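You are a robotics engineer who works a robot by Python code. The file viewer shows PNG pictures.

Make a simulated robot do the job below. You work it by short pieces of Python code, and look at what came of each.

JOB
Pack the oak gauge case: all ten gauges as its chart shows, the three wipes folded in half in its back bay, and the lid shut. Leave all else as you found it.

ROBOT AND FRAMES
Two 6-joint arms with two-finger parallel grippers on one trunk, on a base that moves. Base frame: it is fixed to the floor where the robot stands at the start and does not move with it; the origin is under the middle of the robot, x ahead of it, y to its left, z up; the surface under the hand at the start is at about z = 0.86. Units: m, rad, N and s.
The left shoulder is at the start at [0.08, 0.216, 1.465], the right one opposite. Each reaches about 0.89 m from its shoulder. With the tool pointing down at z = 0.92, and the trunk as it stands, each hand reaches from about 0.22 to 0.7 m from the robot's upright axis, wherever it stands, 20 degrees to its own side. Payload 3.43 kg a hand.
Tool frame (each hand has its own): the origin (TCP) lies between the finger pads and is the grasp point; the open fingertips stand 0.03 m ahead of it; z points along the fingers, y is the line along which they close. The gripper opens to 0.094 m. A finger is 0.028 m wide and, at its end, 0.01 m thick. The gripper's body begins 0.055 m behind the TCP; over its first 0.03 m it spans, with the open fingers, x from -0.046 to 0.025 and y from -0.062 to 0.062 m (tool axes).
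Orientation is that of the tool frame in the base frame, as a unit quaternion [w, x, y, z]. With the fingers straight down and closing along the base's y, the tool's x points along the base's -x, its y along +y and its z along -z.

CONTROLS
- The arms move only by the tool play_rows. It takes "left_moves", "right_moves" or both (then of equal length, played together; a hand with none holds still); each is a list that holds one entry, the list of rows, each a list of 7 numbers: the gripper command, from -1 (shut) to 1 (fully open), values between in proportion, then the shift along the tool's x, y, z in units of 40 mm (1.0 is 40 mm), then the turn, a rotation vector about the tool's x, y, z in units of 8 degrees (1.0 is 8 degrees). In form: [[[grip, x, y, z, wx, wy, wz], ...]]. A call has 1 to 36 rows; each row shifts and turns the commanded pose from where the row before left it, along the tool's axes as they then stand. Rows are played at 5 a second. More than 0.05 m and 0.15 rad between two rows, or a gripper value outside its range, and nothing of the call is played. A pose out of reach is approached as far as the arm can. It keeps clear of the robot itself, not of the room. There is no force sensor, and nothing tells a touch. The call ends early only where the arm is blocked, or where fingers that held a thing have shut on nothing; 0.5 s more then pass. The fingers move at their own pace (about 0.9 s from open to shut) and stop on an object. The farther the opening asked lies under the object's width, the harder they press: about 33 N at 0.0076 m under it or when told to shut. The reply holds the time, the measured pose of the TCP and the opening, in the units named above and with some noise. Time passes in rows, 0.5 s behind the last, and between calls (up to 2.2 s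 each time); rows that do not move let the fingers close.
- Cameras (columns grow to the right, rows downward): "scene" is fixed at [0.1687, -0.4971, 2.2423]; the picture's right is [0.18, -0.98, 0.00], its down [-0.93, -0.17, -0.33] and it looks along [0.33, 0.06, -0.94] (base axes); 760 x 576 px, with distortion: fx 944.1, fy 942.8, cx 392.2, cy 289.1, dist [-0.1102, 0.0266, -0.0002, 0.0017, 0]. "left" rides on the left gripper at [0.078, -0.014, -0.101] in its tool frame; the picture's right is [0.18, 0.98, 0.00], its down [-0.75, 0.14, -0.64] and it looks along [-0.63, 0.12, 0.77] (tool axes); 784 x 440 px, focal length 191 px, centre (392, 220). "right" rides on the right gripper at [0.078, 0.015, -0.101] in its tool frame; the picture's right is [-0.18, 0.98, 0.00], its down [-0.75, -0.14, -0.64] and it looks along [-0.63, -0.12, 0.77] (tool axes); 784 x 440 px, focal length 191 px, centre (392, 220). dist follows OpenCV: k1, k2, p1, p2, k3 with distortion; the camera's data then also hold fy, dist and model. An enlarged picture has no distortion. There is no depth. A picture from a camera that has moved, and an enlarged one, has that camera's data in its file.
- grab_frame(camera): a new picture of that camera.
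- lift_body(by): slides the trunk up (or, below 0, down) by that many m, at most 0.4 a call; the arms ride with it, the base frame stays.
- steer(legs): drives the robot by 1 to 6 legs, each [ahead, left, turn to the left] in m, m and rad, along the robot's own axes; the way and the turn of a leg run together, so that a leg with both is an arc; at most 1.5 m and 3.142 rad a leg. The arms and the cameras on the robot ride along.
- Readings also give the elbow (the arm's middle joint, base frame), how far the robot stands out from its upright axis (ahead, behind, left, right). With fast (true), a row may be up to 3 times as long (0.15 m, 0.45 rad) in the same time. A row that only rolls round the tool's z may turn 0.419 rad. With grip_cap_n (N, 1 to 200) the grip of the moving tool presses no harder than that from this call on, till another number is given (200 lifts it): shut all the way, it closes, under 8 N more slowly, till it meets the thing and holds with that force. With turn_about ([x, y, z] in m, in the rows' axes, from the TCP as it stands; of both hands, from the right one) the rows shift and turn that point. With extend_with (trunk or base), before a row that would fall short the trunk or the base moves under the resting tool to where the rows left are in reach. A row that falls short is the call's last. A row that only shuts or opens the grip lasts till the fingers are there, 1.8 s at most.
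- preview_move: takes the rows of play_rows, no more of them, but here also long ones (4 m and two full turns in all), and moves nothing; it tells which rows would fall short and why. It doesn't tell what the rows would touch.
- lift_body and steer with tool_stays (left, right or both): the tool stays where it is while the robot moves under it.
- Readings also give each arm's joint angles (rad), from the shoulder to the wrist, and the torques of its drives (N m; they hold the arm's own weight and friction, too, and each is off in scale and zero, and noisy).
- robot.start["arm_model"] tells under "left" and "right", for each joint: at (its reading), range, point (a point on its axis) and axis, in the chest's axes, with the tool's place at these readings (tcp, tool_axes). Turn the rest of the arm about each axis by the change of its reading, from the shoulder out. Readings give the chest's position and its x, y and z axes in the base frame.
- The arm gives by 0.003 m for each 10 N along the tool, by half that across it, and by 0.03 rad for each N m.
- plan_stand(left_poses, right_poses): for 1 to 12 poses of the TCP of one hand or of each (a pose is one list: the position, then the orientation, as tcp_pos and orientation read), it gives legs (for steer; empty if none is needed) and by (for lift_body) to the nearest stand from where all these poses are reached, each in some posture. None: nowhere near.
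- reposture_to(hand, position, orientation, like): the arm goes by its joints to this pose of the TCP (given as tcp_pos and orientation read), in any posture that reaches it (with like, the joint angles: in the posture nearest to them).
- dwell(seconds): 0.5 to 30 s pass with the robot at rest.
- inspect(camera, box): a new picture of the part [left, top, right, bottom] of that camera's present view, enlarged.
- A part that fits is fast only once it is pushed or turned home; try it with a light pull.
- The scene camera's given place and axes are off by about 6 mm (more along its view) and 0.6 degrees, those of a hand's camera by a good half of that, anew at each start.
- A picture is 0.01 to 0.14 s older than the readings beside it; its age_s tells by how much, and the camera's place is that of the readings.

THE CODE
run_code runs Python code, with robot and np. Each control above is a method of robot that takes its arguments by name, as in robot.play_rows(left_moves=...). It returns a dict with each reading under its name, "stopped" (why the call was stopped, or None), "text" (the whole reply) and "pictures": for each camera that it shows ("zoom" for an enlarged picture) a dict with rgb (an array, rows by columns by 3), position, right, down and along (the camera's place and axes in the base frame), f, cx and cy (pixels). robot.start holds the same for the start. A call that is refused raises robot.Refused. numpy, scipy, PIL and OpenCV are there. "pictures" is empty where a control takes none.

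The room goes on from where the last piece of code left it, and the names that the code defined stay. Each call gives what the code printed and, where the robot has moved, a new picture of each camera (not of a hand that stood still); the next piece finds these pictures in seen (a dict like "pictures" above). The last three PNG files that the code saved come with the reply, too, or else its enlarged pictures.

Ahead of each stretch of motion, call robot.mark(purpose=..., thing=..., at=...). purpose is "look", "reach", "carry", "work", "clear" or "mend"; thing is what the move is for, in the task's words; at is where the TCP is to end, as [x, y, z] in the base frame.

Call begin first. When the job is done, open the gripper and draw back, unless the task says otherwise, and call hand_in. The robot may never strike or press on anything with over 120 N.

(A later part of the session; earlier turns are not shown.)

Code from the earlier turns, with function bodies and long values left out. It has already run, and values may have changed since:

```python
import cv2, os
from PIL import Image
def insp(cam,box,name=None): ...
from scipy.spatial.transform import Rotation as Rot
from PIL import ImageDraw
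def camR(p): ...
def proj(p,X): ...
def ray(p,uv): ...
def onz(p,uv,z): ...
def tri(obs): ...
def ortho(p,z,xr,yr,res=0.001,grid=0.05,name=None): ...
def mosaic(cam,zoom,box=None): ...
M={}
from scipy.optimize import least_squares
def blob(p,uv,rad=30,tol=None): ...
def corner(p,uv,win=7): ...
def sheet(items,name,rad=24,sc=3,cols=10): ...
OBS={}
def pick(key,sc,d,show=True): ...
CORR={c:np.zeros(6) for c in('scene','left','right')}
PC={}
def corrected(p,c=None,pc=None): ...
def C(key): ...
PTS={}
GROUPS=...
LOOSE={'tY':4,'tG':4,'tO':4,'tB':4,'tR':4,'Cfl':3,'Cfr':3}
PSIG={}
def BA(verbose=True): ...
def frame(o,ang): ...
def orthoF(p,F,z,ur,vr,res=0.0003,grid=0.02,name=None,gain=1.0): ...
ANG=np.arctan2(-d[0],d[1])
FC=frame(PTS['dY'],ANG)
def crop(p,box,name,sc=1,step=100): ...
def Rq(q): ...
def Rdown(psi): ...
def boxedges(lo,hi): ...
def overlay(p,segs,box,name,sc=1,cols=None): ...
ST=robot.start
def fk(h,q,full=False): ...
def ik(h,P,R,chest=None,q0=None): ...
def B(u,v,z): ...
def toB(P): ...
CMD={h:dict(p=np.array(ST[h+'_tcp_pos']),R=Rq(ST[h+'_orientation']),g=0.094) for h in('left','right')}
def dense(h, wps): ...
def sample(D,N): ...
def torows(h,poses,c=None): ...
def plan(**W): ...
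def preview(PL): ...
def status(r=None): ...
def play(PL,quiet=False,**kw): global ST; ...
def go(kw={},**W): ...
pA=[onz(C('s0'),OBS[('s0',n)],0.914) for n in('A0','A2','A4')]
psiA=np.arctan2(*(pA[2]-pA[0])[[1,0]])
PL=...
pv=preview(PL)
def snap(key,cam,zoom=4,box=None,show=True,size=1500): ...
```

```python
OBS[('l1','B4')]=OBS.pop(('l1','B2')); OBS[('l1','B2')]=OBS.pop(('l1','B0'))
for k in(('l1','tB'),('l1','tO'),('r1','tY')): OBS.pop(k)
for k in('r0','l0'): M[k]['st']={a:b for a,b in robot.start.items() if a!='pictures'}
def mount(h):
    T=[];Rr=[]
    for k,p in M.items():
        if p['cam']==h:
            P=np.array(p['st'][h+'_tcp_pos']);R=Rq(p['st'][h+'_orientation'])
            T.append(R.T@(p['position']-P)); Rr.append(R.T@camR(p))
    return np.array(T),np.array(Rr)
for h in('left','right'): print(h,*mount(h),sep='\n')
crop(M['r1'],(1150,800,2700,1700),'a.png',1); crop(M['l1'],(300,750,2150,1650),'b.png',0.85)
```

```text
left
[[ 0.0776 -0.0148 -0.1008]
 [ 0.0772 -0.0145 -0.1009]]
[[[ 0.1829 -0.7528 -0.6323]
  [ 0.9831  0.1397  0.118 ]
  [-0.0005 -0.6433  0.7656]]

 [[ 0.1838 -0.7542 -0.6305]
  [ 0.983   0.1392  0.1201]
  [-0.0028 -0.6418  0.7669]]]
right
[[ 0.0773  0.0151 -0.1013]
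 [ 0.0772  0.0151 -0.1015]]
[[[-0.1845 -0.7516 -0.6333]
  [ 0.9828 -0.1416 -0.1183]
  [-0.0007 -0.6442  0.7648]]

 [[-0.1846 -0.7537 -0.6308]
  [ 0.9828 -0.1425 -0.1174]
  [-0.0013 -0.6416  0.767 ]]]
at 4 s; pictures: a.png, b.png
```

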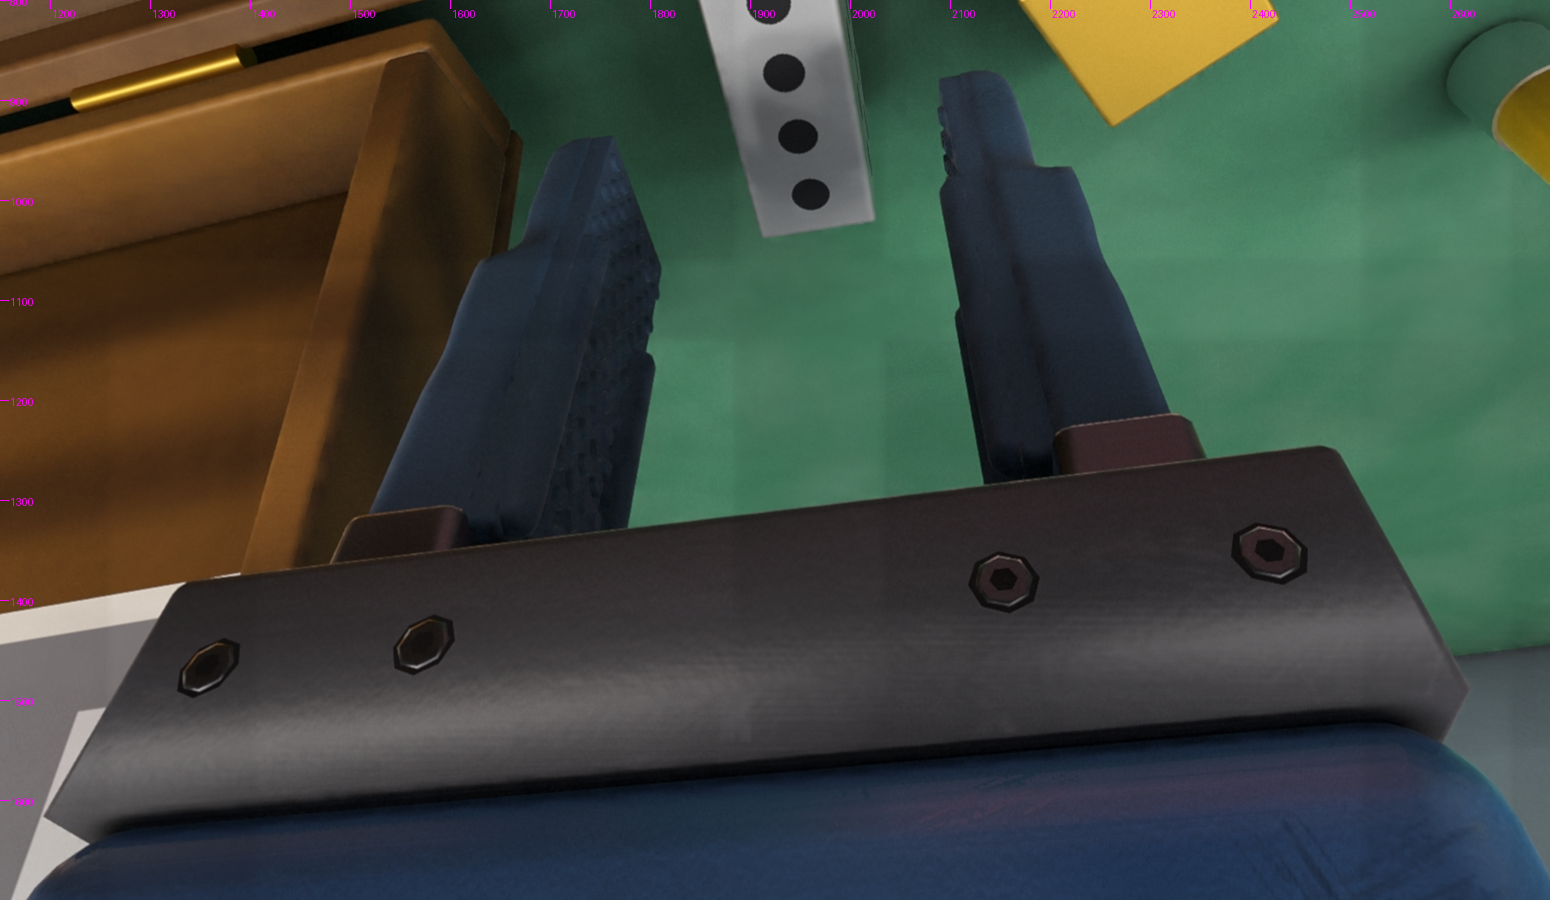

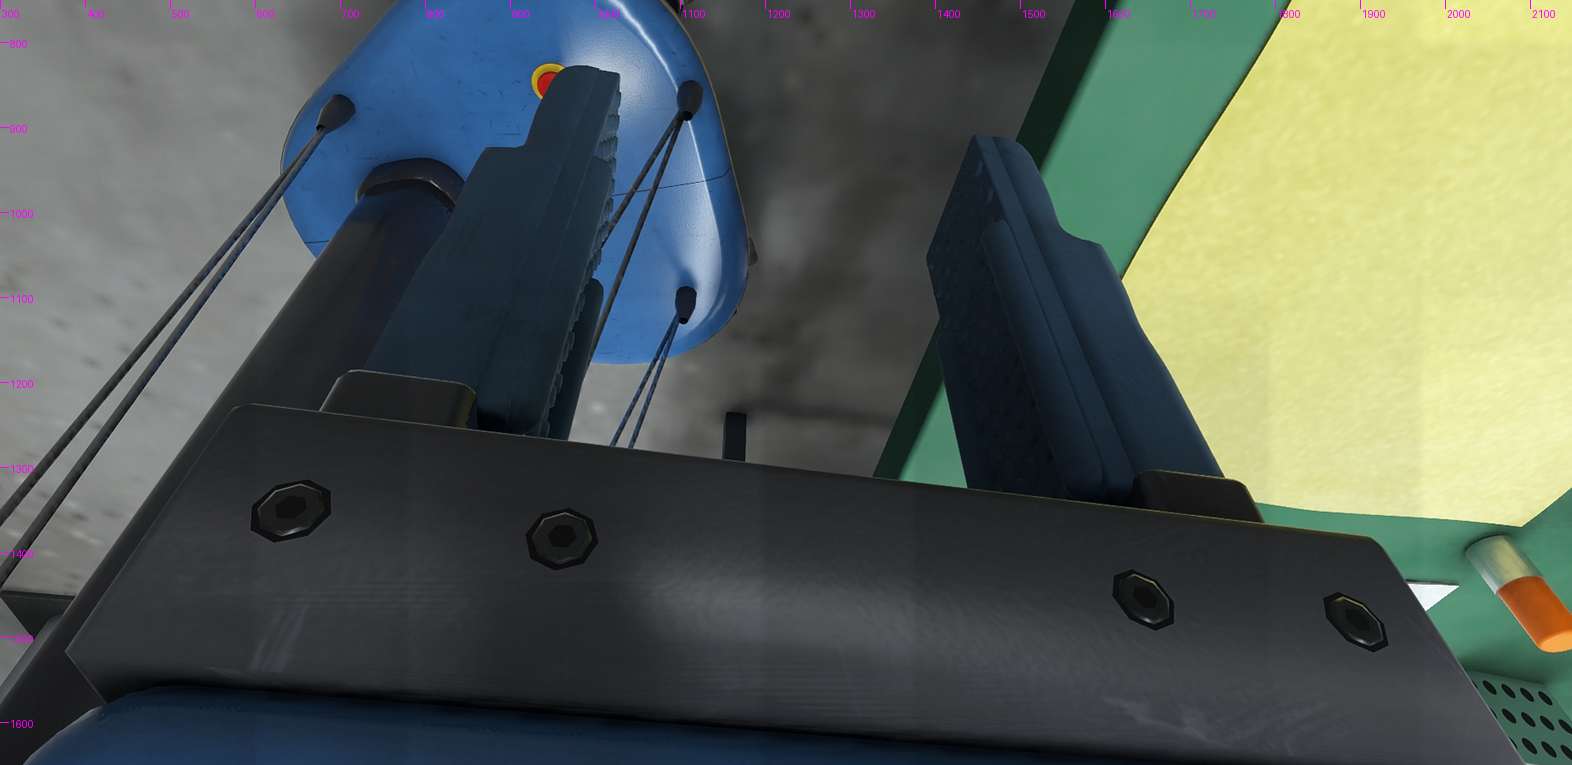

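```python
from scipy.sparse import lil_matrix
MS={'left':[],'right':[]}
def addmount(r):
    for h in MS:
        if h in r['pictures']:
            p=r['pictures'][h];P=np.array(r[h+'_tcp_pos']);R=Rq(r[h+'_orientation'])
            MS[h].append((R.T@(p['position']-P),R.T@camR(p)))
addmount(robot.start); addmount(ST)
def MOUNT(h):
    F=np.diag([1.,-1,1]); G=np.diag([-1.,1,1]); o='left' if h=='right' else 'right'
    t=np.mean([m[0] for m in MS[h]],0)
    R=Rot.from_matrix([m[1] for m in MS[h]]+[F@m[1]@G for m in MS[o]]).mean().as_matrix()
    return t,R
def toolcam(key,c=None):
    p=M[key]; t,R=MOUNT(p['cam']); q=dict(p); q['position']=t; q['right'],q['down'],q['along']=R.T
    return corrected(q,c)
def toolpose(key,usepc=True):
    # the tool's pose that goes with this picture
    p=M[key]; q=C(key) if usepc else corrected(p); tc=toolcam(key)
    R=camR(q)@camR(tc).T; return q['position']-R@tc['position'],R
TOBS=[]
def tob(key,n,s,uv,w=0): TOBS.append((key,n,s,np.array(uv,float),w))
for (u,v),(n,s) in zip([(209,668),(424,645),(1003.5,581),(1269.5,552),(44,816),(1469,689)],[('s2',-1),('s1',-1),('s1',1),('s2',1),('rc',-1),('rc',1)]): tob('r1',n,s,(1150+u,800+v))
for (u,v),(n,s) in zip([(290.5,509.5),(562,538),(1144,599.5),(1356.5,622),(65,652)],[('s2',-1),('s1',-1),('s1',1),('s2',1),('rc',-1)]): tob('l1',n,s,(300+u/.85,750+v/.85))
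tob('r1','ft',-1,(1762,936),.025);tob('r1','ft',1,(2089,877),.025)
tob('l1','ft',-1,(300+619/.85,750+73/.85),.0298);tob('l1','ft',1,(300+974/.85,750+136/.85),.0298)
tob('r0','ft',-1,(800+499/.6,700+155/.6),.047);tob('r0','ft',1,(800+862/.6,700+92/.6),.047)
TP={'s1':np.array([.023,.02,-.065]),'s2':np.array([.023,.036,-.065]),'rc':np.array([.023,.046,-.075]),'ft':np.array([.012,0,.03])}
def BA(verbose=True,show=None):
    keys=sorted({k for k,n in OBS}); cnt={}
    for k,n in OBS: cnt.setdefault(n,[]).append(k)
    names=[n for n in cnt if len(cnt[n])>=2]
    X0=[PTS[n] if n in PTS else tri([(C(k),OBS[(k,n)]) for k in cnt[n]])[0] for n in names]
    cams=['scene','left','right']; ni={n:i for i,n in enumerate(names)}; tn=list(TP)
    x0=np.concatenate([CORR[c] for c in cams]+[PC.get(k,np.zeros(6)) for k in keys]+[TP[n] for n in tn]+X0)
    per={k:[n for n in names if (k,n) in OBS] for k in keys}
    UV={k:np.array([OBS[(k,n)] for n in per[k]]) for k in keys}
    SG={k:np.array([LOOSE.get(n,1.0) for n in per[k]])[:,None] for k in keys}
    ot=18+6*len(keys); o=ot+3*len(tn)
    R0={k:camR(M[k]) for k in M}; MT={h:MOUNT(h) for h in MS}
    def pj(k,t,R,c,X):
        cc=(X-(t+R@c[:3]))@(R@cv2.Rodrigues(c[3:].copy())[0]); p=M[k]
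        return cc[...,:2]/cc[...,2:]*p['f']+[p['cx'],p['cy']]
    IDX={k:[ni[n] for n in per[k]] for k in keys}
    def f(x,det=False):
        X=x[o:].reshape(-1,3); T=x[ot:o].reshape(-1,3); r=[]; D={}
        for i,k in enumerate(keys):
            pc=x[18+6*i:24+6*i]; ci=cams.index(M[k]['cam'])
            r.append(pc/(np.array([1e-5]*6) if M[k]['cam']=='scene' else PSIG.get(k,np.array([.0005]*3+[.0015]*3))))
            if not per[k]: continue
            e=pj(k,M[k]['position'],R0[k],x[6*ci:6*ci+6]+pc,X[IDX[k]])-UV[k]; D[k]=e; r.append((e/SG[k]).ravel())
        te=[]
        for k,n,s,uv,w in TOBS:
            h=M[k]['cam']; ci=cams.index(h); P=T[tn.index(n)]; P=np.array([P[0],s*(P[1]+w),P[2]])
            te.append(pj(k,MT[h][0],MT[h][1],x[6*ci:6*ci+6],P)-uv)
        r.append(np.ravel(te)/2.5); ft=T[tn.index('ft')]; r.append([(ft[2]-.03)/.001,ft[1]/.0007])
        r.append(x[:6]/np.array([.006,.006,.012,.0105,.0105,.0105]))
        r.append(x[6:18]/np.array(([.003]*3+[.006]*3)*2))
        for g in GROUPS:
            z=np.array([X[ni[n],2] for n in g if n in ni])
            if len(z)>1: r.append((z-z.mean())/(0.0007 if g[0]=='W1' else 0.0002))
        return (D,np.array(te)) if det else np.concatenate(r)
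    s=least_squares(f,x0,loss='soft_l1',f_scale=2.5,x_scale=1e-3,max_nfev=25)
    x=s.x
    for i,c in enumerate(cams): CORR[c]=x[6*i:6*i+6]
    for i,k in enumerate(keys): PC[k]=x[18+6*i:24+6*i]
    for i,n in enumerate(tn): TP[n]=x[ot+3*i:ot+3*i+3]
    for n in names: PTS[n]=x[o:].reshape(-1,3)[ni[n]]
    D,te=f(x,True); cov=np.linalg.inv(s.jac.T@s.jac); sd=np.sqrt(np.diag(cov))
    if verbose:
        for i,c in enumerate(cams): print(c,(CORR[c]*1000).round(2),'sd',(sd[6*i:6*i+6]*1000).round(1))
        for k in D:
            if show is None or k in show: print(k,'rms %.2f'%np.sqrt((D[k]**2).mean()),(PC[k]*1000).round(1),[(n,e.round(1).tolist()) for n,e in zip(per[k],D[k]) if np.abs(e).max()>2.5])
        print('tool rms %.2f'%np.sqrt((te**2).mean()),{n:(v*1000).round(1).tolist() for n,v in TP.items()})
    return {n:sd[o+3*ni[n]:o+3*ni[n]+3] for n in names}
sd=BA()
for n in PTS: print(n,PTS[n],toB(PTS[n]),(sd[n]*1000).round(1))
```

```text
scene [-0.3   2.58 -5.61  0.06 15.55  7.81] sd [3.9 3.4 2.4 2.5 2.8 1.5]
left [-1.88 -0.52  5.77  1.95  0.01 -1.69] sd [0.3 1.1 1.3 1.6 1.6 1.4]
right [ 2.53 -3.81 -4.43  4.    0.29  1.87] sd [0.3 1.1 1.3 1.9 1.6 1.2]
l0 rms 0.17 [-0.   0.   0.3 -0.7 -0.2 -0.4] []
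l1 rms 0.13 [ 0.   0.  -0.1 -0.   0.3  0.2] []
r0 rms 0.14 [-0.1 -0.1  0.1  0.6  0.4  0.3] []
r1 rms 0.13 [-0.   0.1 -0.3  0.2 -0.7 -1.2] []
s0 rms 0.18 [-0.  0. -0.  0.  0.  0.] []
s1 rms 0.12 [ 0.  0.  0. -0.  0. -0.] []
tool rms 0.89 {'s1': [24.2, 21.3, -64.4], 's2': [24.1, 38.9, -64.4], 'rc': [23.6, 46.5, -74.3], 'ft': [13.2, 0.7, 29.7]}
W1 [0.6458 0.0518 0.8613] [0.5859 0.2766 0.8613] [0.7 0.6 1.7]
W2 [ 0.5412 -0.1745  0.8616] [0.568  0.0279 0.8616] [0.7 0.5 1.7]
W3 [ 0.3136 -0.0665  0.8613] [0.3168 0.0485 0.8613] [0.7 0.8 1.7]
P1 [ 0.5367 -0.2049  0.8619] [ 0.5745 -0.0021  0.8619] [0.7 0.5 1.8]
P2 [ 0.4523 -0.4392  0.8611] [ 0.5783 -0.2511  0.8611] [0.9 0.5 1.7]
P3 [ 0.3006 -0.117   0.8614] [ 0.3226 -0.0033  0.8614] [0.7 0.8 1.7]
dR [ 0.2842 -0.4959  0.8856] [ 0.4411 -0.3636  0.8856] [0.9 0.7 1.7]
dO [ 0.2643 -0.5482  0.8856] [ 0.4409 -0.4195  0.8856] [1.  0.8 1.7]
dY [ 0.2444 -0.6004  0.8856] [ 0.4407 -0.4754  0.8856] [1.  0.9 1.7]
Lfl [ 0.4025 -0.5879  0.8697] [ 0.5842 -0.4079  0.8697] [1.  0.7 1.7]
Lfr [ 0.367  -0.6812  0.8697] [ 0.5839 -0.5077  0.8697] [1.1 0.9 1.7]
Lnr [ 0.3343 -0.6687  0.8697] [ 0.5489 -0.5075  0.8697] [1.1 0.9 1.7]
Lnl [ 0.3698 -0.5754  0.8697] [ 0.5492 -0.4077  0.8697] [1.  0.7 1.7]
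B4 [ 0.7199 -0.0798  0.9108] [0.7017 0.1796 0.9108] [0.8 0.5 1.7]
B2 [ 0.6954 -0.0662  0.9108] [0.674  0.1836 0.9108] [0.7 0.5 1.7]
B0 [ 0.6711 -0.0525  0.9108] [0.6464 0.1879 0.9108] [0.7 0.6 1.7]
A4 [ 0.5768 -0.4761  0.9108] [ 0.7078 -0.2417  0.9108] [1.  0.6 1.7]
Cfl [ 0.6048 -0.3821  0.8972] [ 0.7008 -0.1439  0.8972] [1.  0.6 1.9]
Cfr [ 0.6076 -0.4188  0.8977] [ 0.7163 -0.1773  0.8977] [1.1 0.7 2. ]
tY [ 0.672  -0.3362  0.9075] [ 0.7474 -0.0772  0.9075] [1.6 1.3 3.7]
tG [ 0.7308 -0.1444  0.9073] [0.7347 0.123  0.9073] [3.5 1.6 8.2]
tO [0.6481 0.0862 0.9049] [0.5759 0.3096 0.9049] [ 3.1  5.4 10.9]
Kr [ 0.4691 -0.7878  0.9993] [ 0.7171 -0.5713  0.9993] [1.2 1.  1.7]
Kv [ 0.4886 -0.7463  1.0123] [ 0.7207 -0.5257  1.0123] [1.1 0.9 1.7]
Kc [ 0.4566 -0.8062  0.9802] [ 0.7119 -0.593   0.9802] [1.2 1.1 1.7]
A2 [ 0.5516 -0.4643  0.9108] [ 0.68   -0.2395  0.9108] [0.9 0.6 1.7]
A0 [ 0.5263 -0.4523  0.9108] [ 0.6521 -0.2373  0.9108] [0.9 0.5 1.7]
Y1 [0.7444 0.3333 0.8614] [0.5787 0.5747 0.8614] [0.9 0.7 1.7]
Y4 [0.5099 0.4254 0.8616] [0.3268 0.5781 0.8616] [0.7 0.7 1.7]
tB [0.7688 0.0259 0.8946] [0.7101 0.2958 0.8946] [32.1 26.6 69.4]
at 4 s; pictures: none, as the robot has not moved
```

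```python
def caseframe():
    global FC,CANG
    d=PTS['dR']-PTS['dY']; CANG=np.arctan2(-d[0],d[1]); FC=frame(PTS['dY'],CANG)
caseframe()
def K(u,v,z): return FC[0]+FC[1]*u+FC[2]*v+np.array([0,0,z])
def toK(P): P=np.asarray(P)-FC[0]; return np.stack([P@FC[1],P@FC[2],P[...,2]],-1)
POCK={'123L':(-.062,.1298),'veeL':(-.062,.076),'cube':(-.062,.0183),'veeR':(-.062,-.0394),'123R':(-.062,-.0932),'R':(.0097,.1279),'O':(.0097,.0741),'Y':(.0097,.0203),'G':(.0097,-.0335),'B':(.0097,-.0873)}
ZT=0.860; ZF=0.8695; ZM=0.8855
def mark(purpose,thing,at): robot.mark(purpose=purpose,thing=thing,at=[round(float(x),4) for x in at])
def hold(h,g,n=1):
    return [dict(p=CMD[h]['p'].copy(),R=CMD[h]['R'].copy(),g=g) for i in range(n)]
def cat(PL,h,g,n=1):
    w=PL[h][-1]; PL[h]=PL[h]+[dict(p=w['p'],R=w['R'],g=g) for i in range(n)]; return PL
d=PTS['A4']-PTS['A0']; psiA=np.arctan2(d[1],d[0]); G=PTS['A2'].copy(); G[2]=0.920
mark('reach','1-2-3 block gauge',G)
r=play(cat(plan(right=[dict(p=G,R=Rdown(psiA),g=0.044,v=0.12)]),'right',0.0)); addmount(r)
snap('g1','right',5,[300,60,480,300],size=700)
```

```text
left B [0.2003 0.5001 0.9807] err mm [ 0.3 -0.   0.7] rot mrad [ 2. -3. -0.] open 0.0596 q [0.569, -0.026, 0.0, 1.981, 0.0, -1.95, -2.501]
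right B [ 0.6802 -0.2396  0.9201] err mm [ 0.1 -0.1  0.1] rot mrad [ 2. -0.  4.] open 0.0252 q [0.485, 0.534, 0.0, 1.007, 0.002, -1.541, -0.049]
t 6.2 chest [0.0004, -0.0004, 1.4646] base [0.0018, 0.0003, 0.002] stopped None
g1 (1200, 900, 3) scale 1.2857142857142858
at 6 s; pictures: scene, right, g1.png
```

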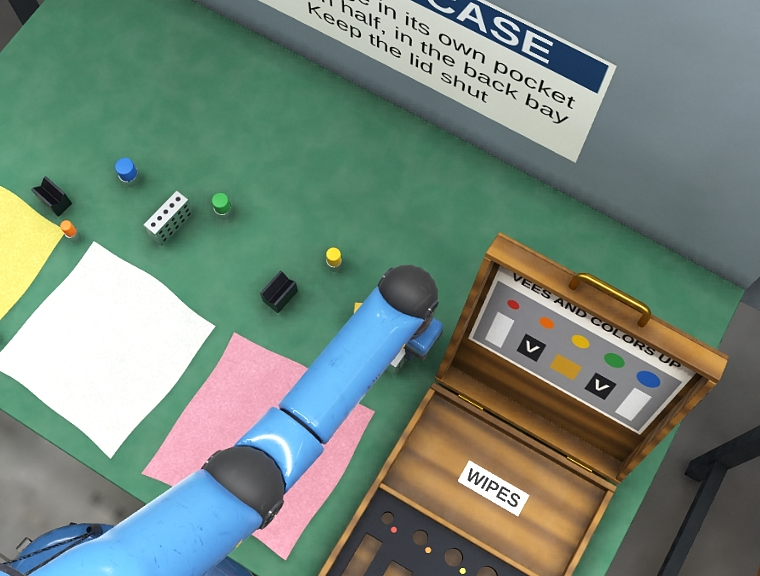

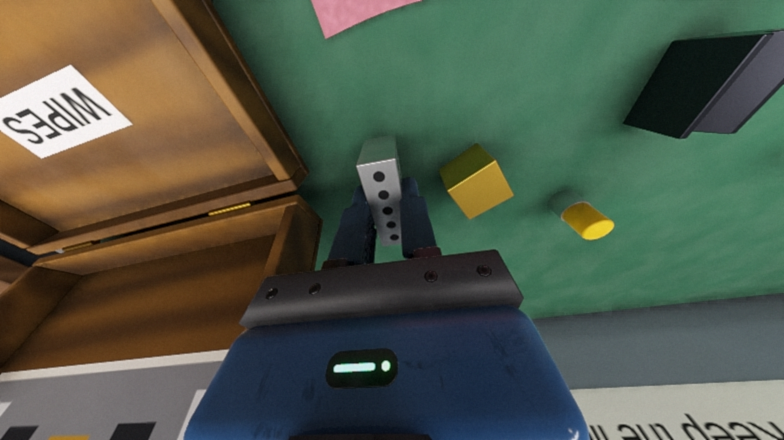

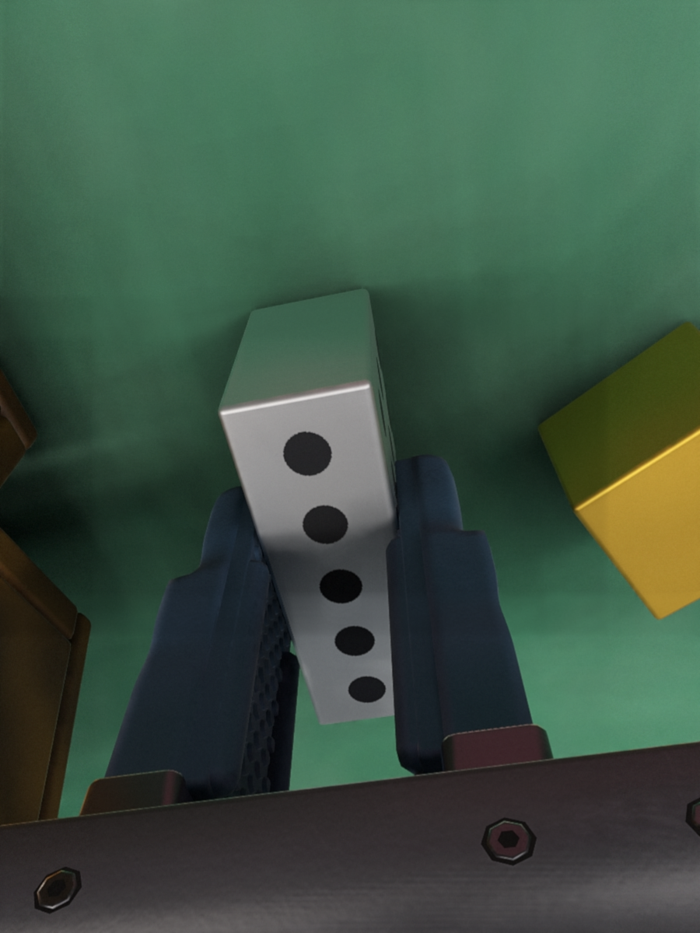

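```python
T=K(*POCK['123L'],0.920+0.0255+0.013)
PL=plan(right=[dict(p=G+[0,0,0.055],v=0.15,b=0.025),dict(p=B(0.52,-0.275,0.985),R=Rdown(CANG),b=0.08),dict(p=T+[0,0,0.018],b=0.015),dict(p=T,v=0.1)])
pv=preview(PL);print(pv)
if pv[0].startswith('every'):
    mark('carry','1-2-3 block gauge',K(*POCK['123L'],0.9295))
    r=play(PL); addmount(r)
    snap('r2','right',5,[0,0,784,300])
```

```text
('every row is in reach', 11)
left B [0.2004 0.5    0.9806] err mm [ 0.4 -0.1  0.6] rot mrad [ 5. -4. -0.] open 0.0596 q [0.569, -0.026, 0.0, 1.979, 0.0, -1.95, -2.501]
right B [ 0.3796 -0.3454  0.9586] err mm [ 0.5 -0.2  0.1] rot mrad [-4. -1.  0.] open 0.0252 q [1.005, -0.182, 0.0, 2.065, -0.002, -1.88, -0.641]
t 9.5 chest [0.0006, -0.0007, 1.4646] base [0.0018, 0.0003, 0.002] stopped None
r2 (1500, 3920, 3) scale 2.6133333333333333
at 10 s; pictures: scene, right, r2.png
```

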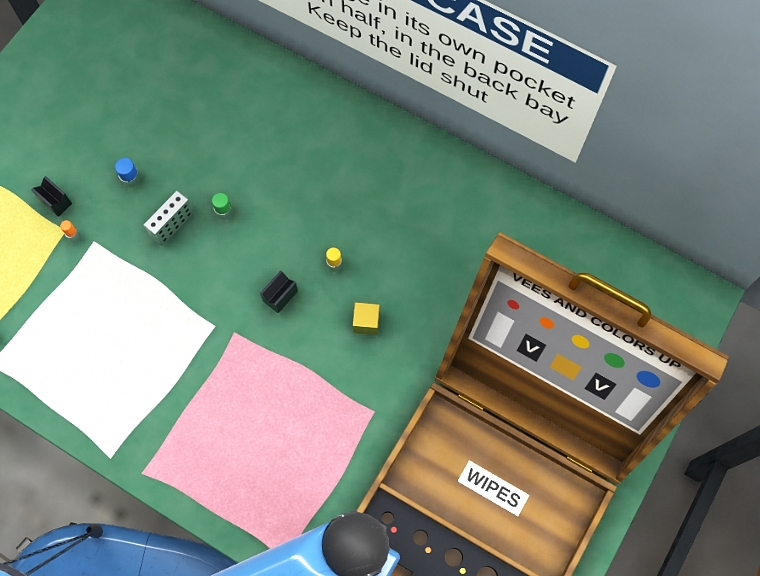

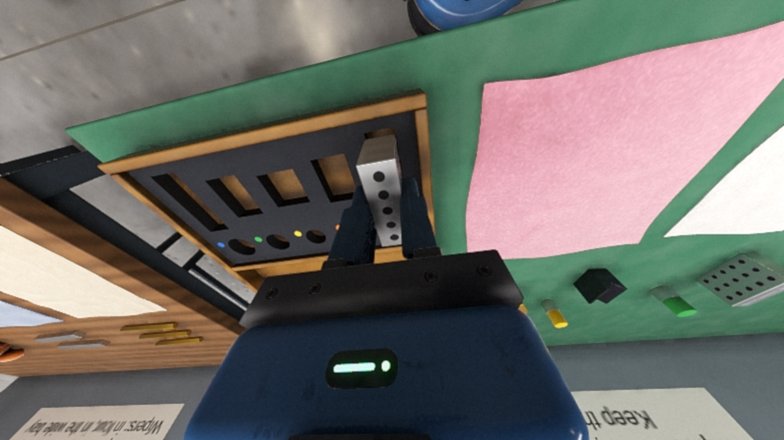

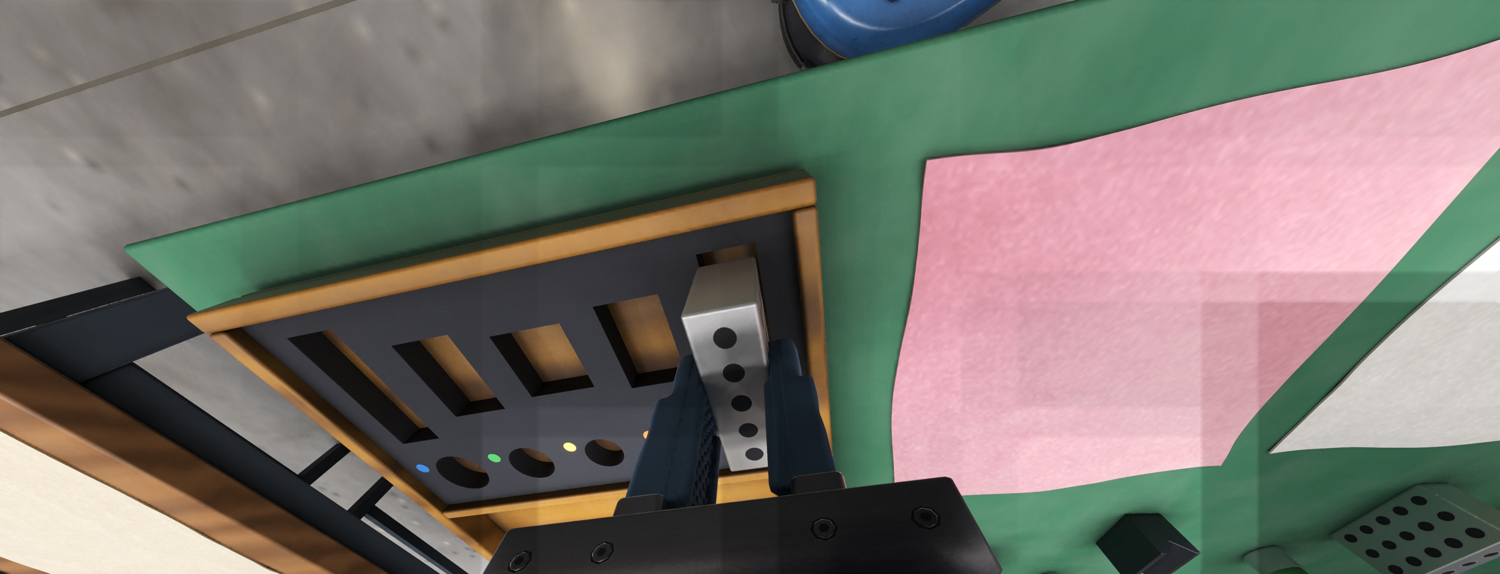

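```python
pick('r2',M['r2']['sc'],dict(dY=(569.5,447,'b'),dG=(494.5,458,'b'),dB=(423,468,'b'),P4=(926,159,'c'),P1=(1222,465,'c'),W2=(1269,453,'c')),False)
pick('r0',3920/1500,dict(k1=(521,178,'c'),k2=(578,189,'c'),k3=(379,114,'c'),k4=(461,131,'c'),k5=(216,66,'c'),k6=(322,88,'c'),k7=(72,49,'c'),k8=(168,69,'c')))
pick('r2',M['r2']['sc'],dict(k3=(632,387,'c'),k5=(531,397,'c'),k6=(594,387,'c'),k7=(455,416,'c'),k8=(503,407,'c')))
pick('s0',3131/1446,dict(k1=(730,1023,'c'),k2=(701,1006,'c'),k4=(752,1058,'c'),k3=(786,1078,'c')))
GROUPS[1]+=['k%d'%i for i in range(1,9)]
for i in range(1,9): LOOSE['k%d'%i]=1.5
sd=BA(); caseframe(); print(np.degrees(CANG),{n:toK(PTS[n]).round(4).tolist() for n in PTS if n[0] in'dk'})
```

```text
scene [-0.18  1.55 -6.07 -0.79 15.41  8.18] sd [3.8 3.2 2.2 2.3 2.7 1.4]
left [-1.84 -0.53  5.78  2.4   0.02 -1.5 ] sd [0.3 1.1 1.3 1.5 1.6 1.4]
right [ 2.46 -3.76 -4.41  5.04  0.6   1.85] sd [0.3 1.1 1.3 1.7 1.4 1.1]
l0 rms 0.16 [ 0.   0.1  0.2 -0.8 -0.1 -0.2] []
l1 rms 0.15 [ 0.   0.1 -0.1 -0.   0.4  0.2] []
r0 rms 0.39 [-0.2 -0.1 -0.1  0.6  0.4  0.6] []
r1 rms 0.13 [-0.1  0.  -0.4  0.5 -0.9 -0.9] []
r2 rms 0.39 [ 0.1 -0.1  0.3 -0.   0.4 -0.4] []
s0 rms 1.28 [-0.  0. -0.  0.  0.  0.] [('k3', [1.4, 5.8]), ('k4', [-7.6, -2.2])]
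s1 rms 0.12 [ 0.  0.  0. -0.  0. -0.] []
tool rms 0.93 {'s1': [24.3, 21.3, -64.4], 's2': [24.3, 38.8, -64.4], 'rc': [23.6, 46.5, -74.3], 'ft': [13.3, 0.7, 29.7]}
-20.895114704478512 {'dR': [0.0, 0.1118, 0.8855], 'dO': [0.0, 0.0559, 0.8855], 'dY': [0.0, 0.0, 0.8855], 'dG': [0.0, -0.056, 0.8855], 'k1': [-0.023, 0.1162, 0.8854], 'k2': [-0.023, 0.1435, 0.8854], 'k3': [-0.037, 0.0592, 0.8855], 'k4': [-0.0368, 0.0925, 0.8853], 'k5': [-0.042, -0.0018, 0.8854], 'k6': [-0.042, 0.038, 0.8854], 'k7': [-0.037, -0.0565, 0.8854], 'k8': [-0.0369, -0.0228, 0.8854]}
at 10 s; pictures: pk_r0.png, pk_r2.png, pk_s0.png
```

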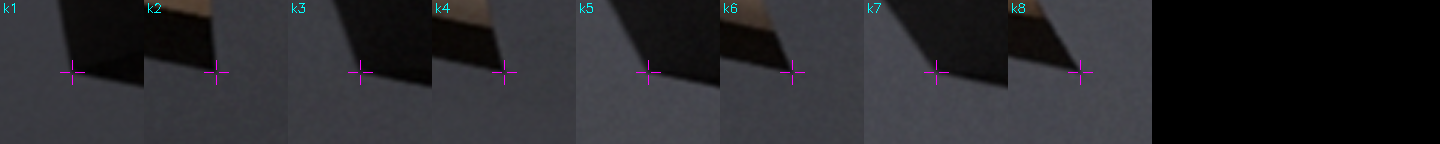

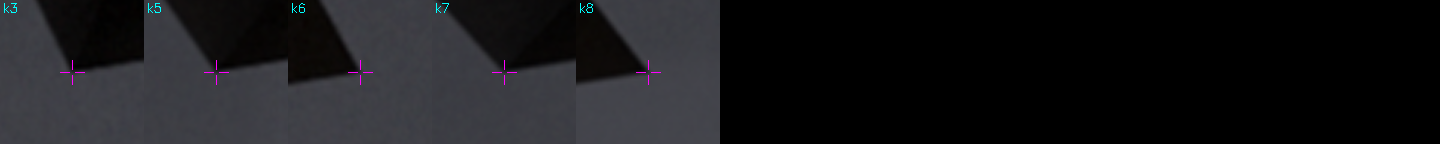

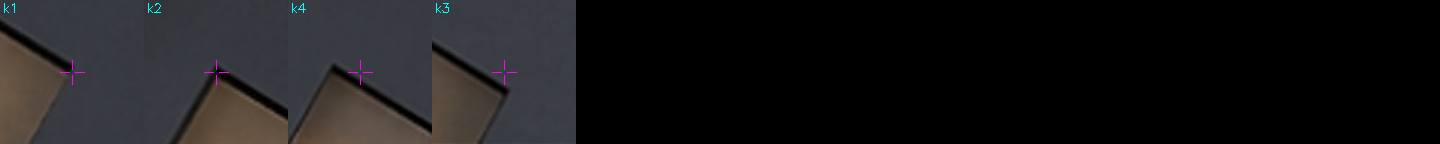

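```python
OBS[('s0','k4')]+=[-8.7,-2.3]; OBS[('s0','k3')]+=[1.7,6]; OBS[('s0','k2')]+=[0,-2]
sd=BA(False); caseframe()
orthoF(C('r2'),FC,ZM,(-0.14,0.06),(-0.15,0.19),0.00025,0.02,'a.png',1.6)
def held123(key,uvs):
    uv=[blob(M[key],np.array(x),60,25) for x in uvs]; tc=toolcam(key)
    def f(x):
        c=np.array(x[:3]); d=np.array([np.cos(x[3])*np.cos(x[4]),np.sin(x[3]),np.sin(x[4])])
        return (proj(tc,np.array([c+d*s for s in np.array([2,1,0,-1,-2])*0.01397]))-np.array(uv)).ravel()
    s=least_squares(f,[0,0,0.01,0,0],x_scale=1e-3); return s.x,np.abs(s.fun).max()
sc=M['r2']['sc']
x,e=held123('r2',[np.array(p)*sc for p in[(725,338),(734,373),(741,403),(748,430),(754,454)]]); print(x*1000,e)
sc=M['g1']['sc']
x1,e=held123('g1',[np.array(p)*sc for p in[(307,453),(325,524),(341,586),(354,640),(367,689)]]); print(x1*1000,e)
P,R=toolpose('r2'); print('tool',toK(P),'top',toK(P+R@x[:3]),'bottom',toK(P+R@(x[:3]+[0,0,.05])),'yaw err deg',np.degrees(np.arctan2(-R[1,0],-R[0,0])-CANG))
```

```text
[-0.4328 -0.039  10.126   0.2851  2.1235] 0.5008910925602095
[-0.1211  0.0473  9.6813  1.1184 -1.3629] 0.5010840977655562
tool [-0.0612  0.1302  0.9584] top [-0.0608  0.1301  0.9482] bottom [-0.0607  0.13    0.8982] yaw err deg -0.039482996069287624
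at 10 s; pictures: a.png
```

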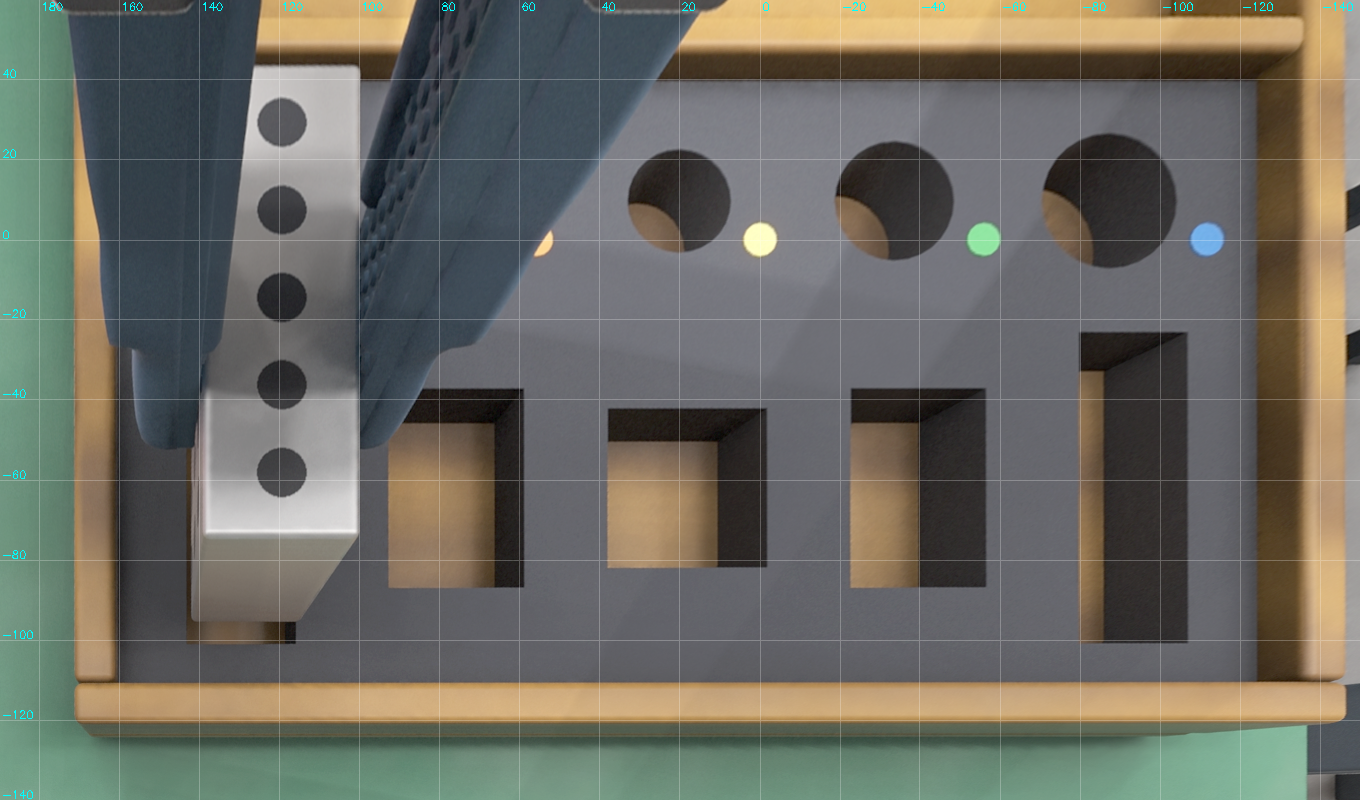

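```python
c=CMD['right']['p'].copy(); dlt=FC[1]*(-0.0012)+FC[2]*(-0.0001)
r=go(right=[dict(p=c+dlt+[0,0,-0.007],v=0.06,b=0.003),dict(p=c+dlt+[0,0,-0.0285],v=0.05)]); addmount(r)
print(r['right_joint torques'])
snap('g2','right',5,[230,60,480,300],size=900)
sc=M['g2']['sc']; off=np.array([M['g2']['cx']-M['r2']['cx'],M['g2']['cy']-M['r2']['cy']])
x,e=held123('g2',[np.array(p)*M['r2']['sc']+off for p in[(725,338),(734,373),(741,403),(748,430),(754,454)]]); print(x*1000,e)
P,R=toolpose('g2'); print('tool',toK(P),'bottom',toK(P+R@(x[:3]+[0,0,.05])))
```

```text
left B [0.2002 0.5    0.9807] err mm [ 0.2 -0.   0.7] rot mrad [ 5. -4. -0.] open 0.0596 q [0.569, -0.026, 0.0, 1.979, 0.0, -1.95, -2.501]
right B [ 0.3778 -0.3454  0.9303] err mm [-0.1  0.1  0.3] rot mrad [-2.  0.  0.] open 0.0252 q [1.009, -0.195, 0.0, 1.988, -0.002, -1.789, -0.644]
t 10.4 chest [0.0004, -0.0005, 1.4646] base [0.0018, 0.0003, 0.002] stopped None
[-0.72, 6.93, 0.33, 8.69, -0.17, -0.1, 0.09]
g2 (1200, 1250, 3) scale 1.3888888888888888
[-0.4515 -0.0527 10.1535  0.0902  1.8679] 0.43872276938293453
tool [-0.0633  0.13    0.9304] bottom [-0.0628  0.1299  0.8702]
at 10 s; pictures: scene, right, g2.png
```

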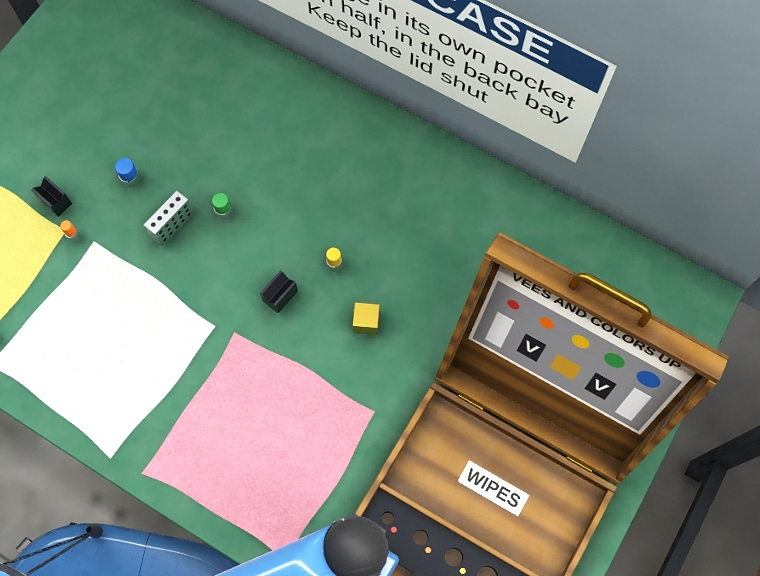

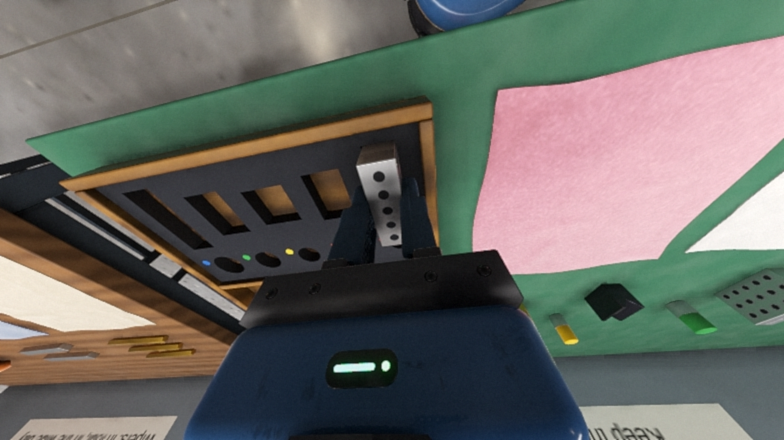

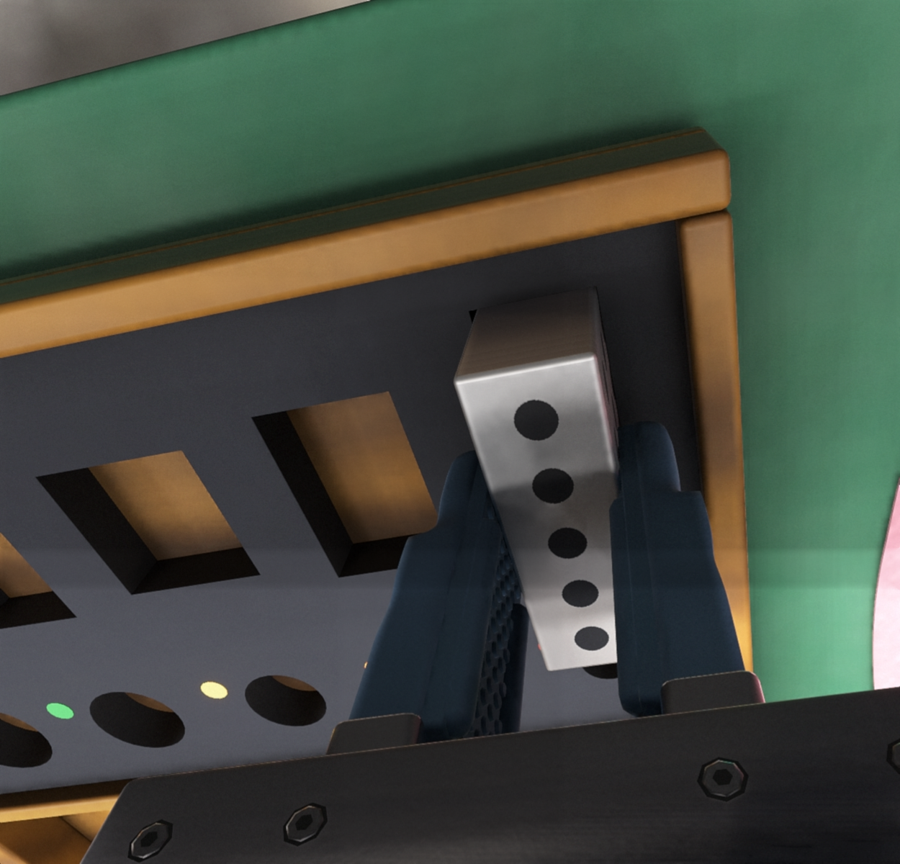

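```python
def around(key,P,rad,out=420):
    uv=proj(C(key),np.array([P]))[0]; d=np.linalg.norm(np.array(P)-M[key]['position']); r=int(rad*M[key]['f']/((np.array(P)-M[key]['position'])@M[key]['along']))
    return (int(uv[0]-r),int(uv[1]-r),int(uv[0]+r),int(uv[1]+r)),out/(2*r)
def multi(keys,P,rad,segs,name,out=480,gain=1.0,cols=3):
    T=[]
    for k in keys:
        box,sc=around(k,P,rad,out); q=C(k)
        im=Image.fromarray(q['rgb']).crop(box).resize((out,out),Image.LANCZOS)
        im=Image.fromarray((255*(np.array(im)/255.)**(1/gain)).astype(np.uint8)); d=ImageDraw.Draw(im)
        for s in segs:
            uv=(proj(q,np.array(s))-box[:2])*sc; d.line([tuple(x) for x in uv-0.5],fill=(255,0,255),width=1)
        d.text((3,3),k,fill=(0,255,255)); T.append(np.array(im))
    while len(T)%min(cols,len(keys)): T.append(np.zeros_like(T[0]))
    Image.fromarray(np.vstack([np.hstack(T[i:i+cols]) for i in range(0,len(T),cols)])).save(name)
def boxsegs(c,yaw,L,W,z0,z1):
    R=Rot.from_euler('z',yaw).as_matrix(); o=np.array([c[0],c[1],0])
    return [(o+R@a,o+R@b) for a,b in boxedges([-L/2,-W/2,z0],[L/2,W/2,z1])]
def fitrect(obs,x0):
    # obs: (key, corner index (sx,sy), uv) of the top face
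    def f(x):
        r=[]
        for k,(sx,sy),uv in obs:
            P=np.array([x[0],x[1],x[2]])+Rot.from_euler('z',x[3]).apply([sx*x[4]/2,sy*x[5]/2,0]); r+=list(proj(C(k),P[None])[0]-uv)
        return r
    s=least_squares(f,x0,x_scale=1e-3); print('fit',s.x,np.degrees(s.x[3]),np.abs(s.fun).max().round(1)); return s.x
def O(k,l): 
    sc={'s0':3131/1446,'r0':3920/1500,'l0':2.1}.get(k) or M[k]['sc']
    return [(k,c,np.array(uv)*sc) for c,uv in l]
cube=fitrect(O('s0',[((1,1),(680,576)),((1,-1),(725,579)),((-1,-1),(722,622)),((-1,1),(676,618))])+O('r1',[((1,1),(929,314)),((1,-1),(866,353)),((-1,-1),(831,302)),((-1,1),(897,257))])+O('l0',[((1,1),(329,128)),((1,-1),(272,121)),((-1,-1),(245,44)),((-1,1),(306,52))]),[.59,-.4,.897,0.07,.037,.037])
veeA=fitrect(O('s1',[((1,1),(657,395)),((1,-1),(691,421)),((-1,-1),(644,475)),((-1,1),(611,448))])+O('r1',[((1,1),(1234,213)),((1,-1),(1160,222)),((-1,-1),(1236,74)),((-1,1),(1333,62))])+O('l0',[((1,1),(513,219)),((1,-1),(473,186)),((-1,-1),(501,120)),((-1,1),(542,158))]),[.6,-.26,.897,-.5,.047,.03])
multi(['s0','l0','r1'],cube[:3]-[0,0,.018],0.05,boxsegs(cube,cube[3],cube[4],cube[5],ZT,cube[2]),'a.png',gain=1.3)
multi(['s1','l0','r1'],veeA[:3]-[0,0,.018],0.05,boxsegs(veeA,veeA[3],veeA[4],veeA[5],ZT,veeA[2]),'b.png',gain=1.6)
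multi(['s1','l0','r1'],PTS['tY']-[0,0,.025],0.04,[],'c.png',gain=1.2)
```

```text
fit [ 0.5879 -0.4019  0.8967  0.0713  0.0369  0.0361] 4.08457624239192 6.2
fit [ 0.6065 -0.2628  0.8997 -0.5054  0.047   0.0306] -28.957806537750088 5.2
at 10 s; pictures: a.png, b.png, c.png
```

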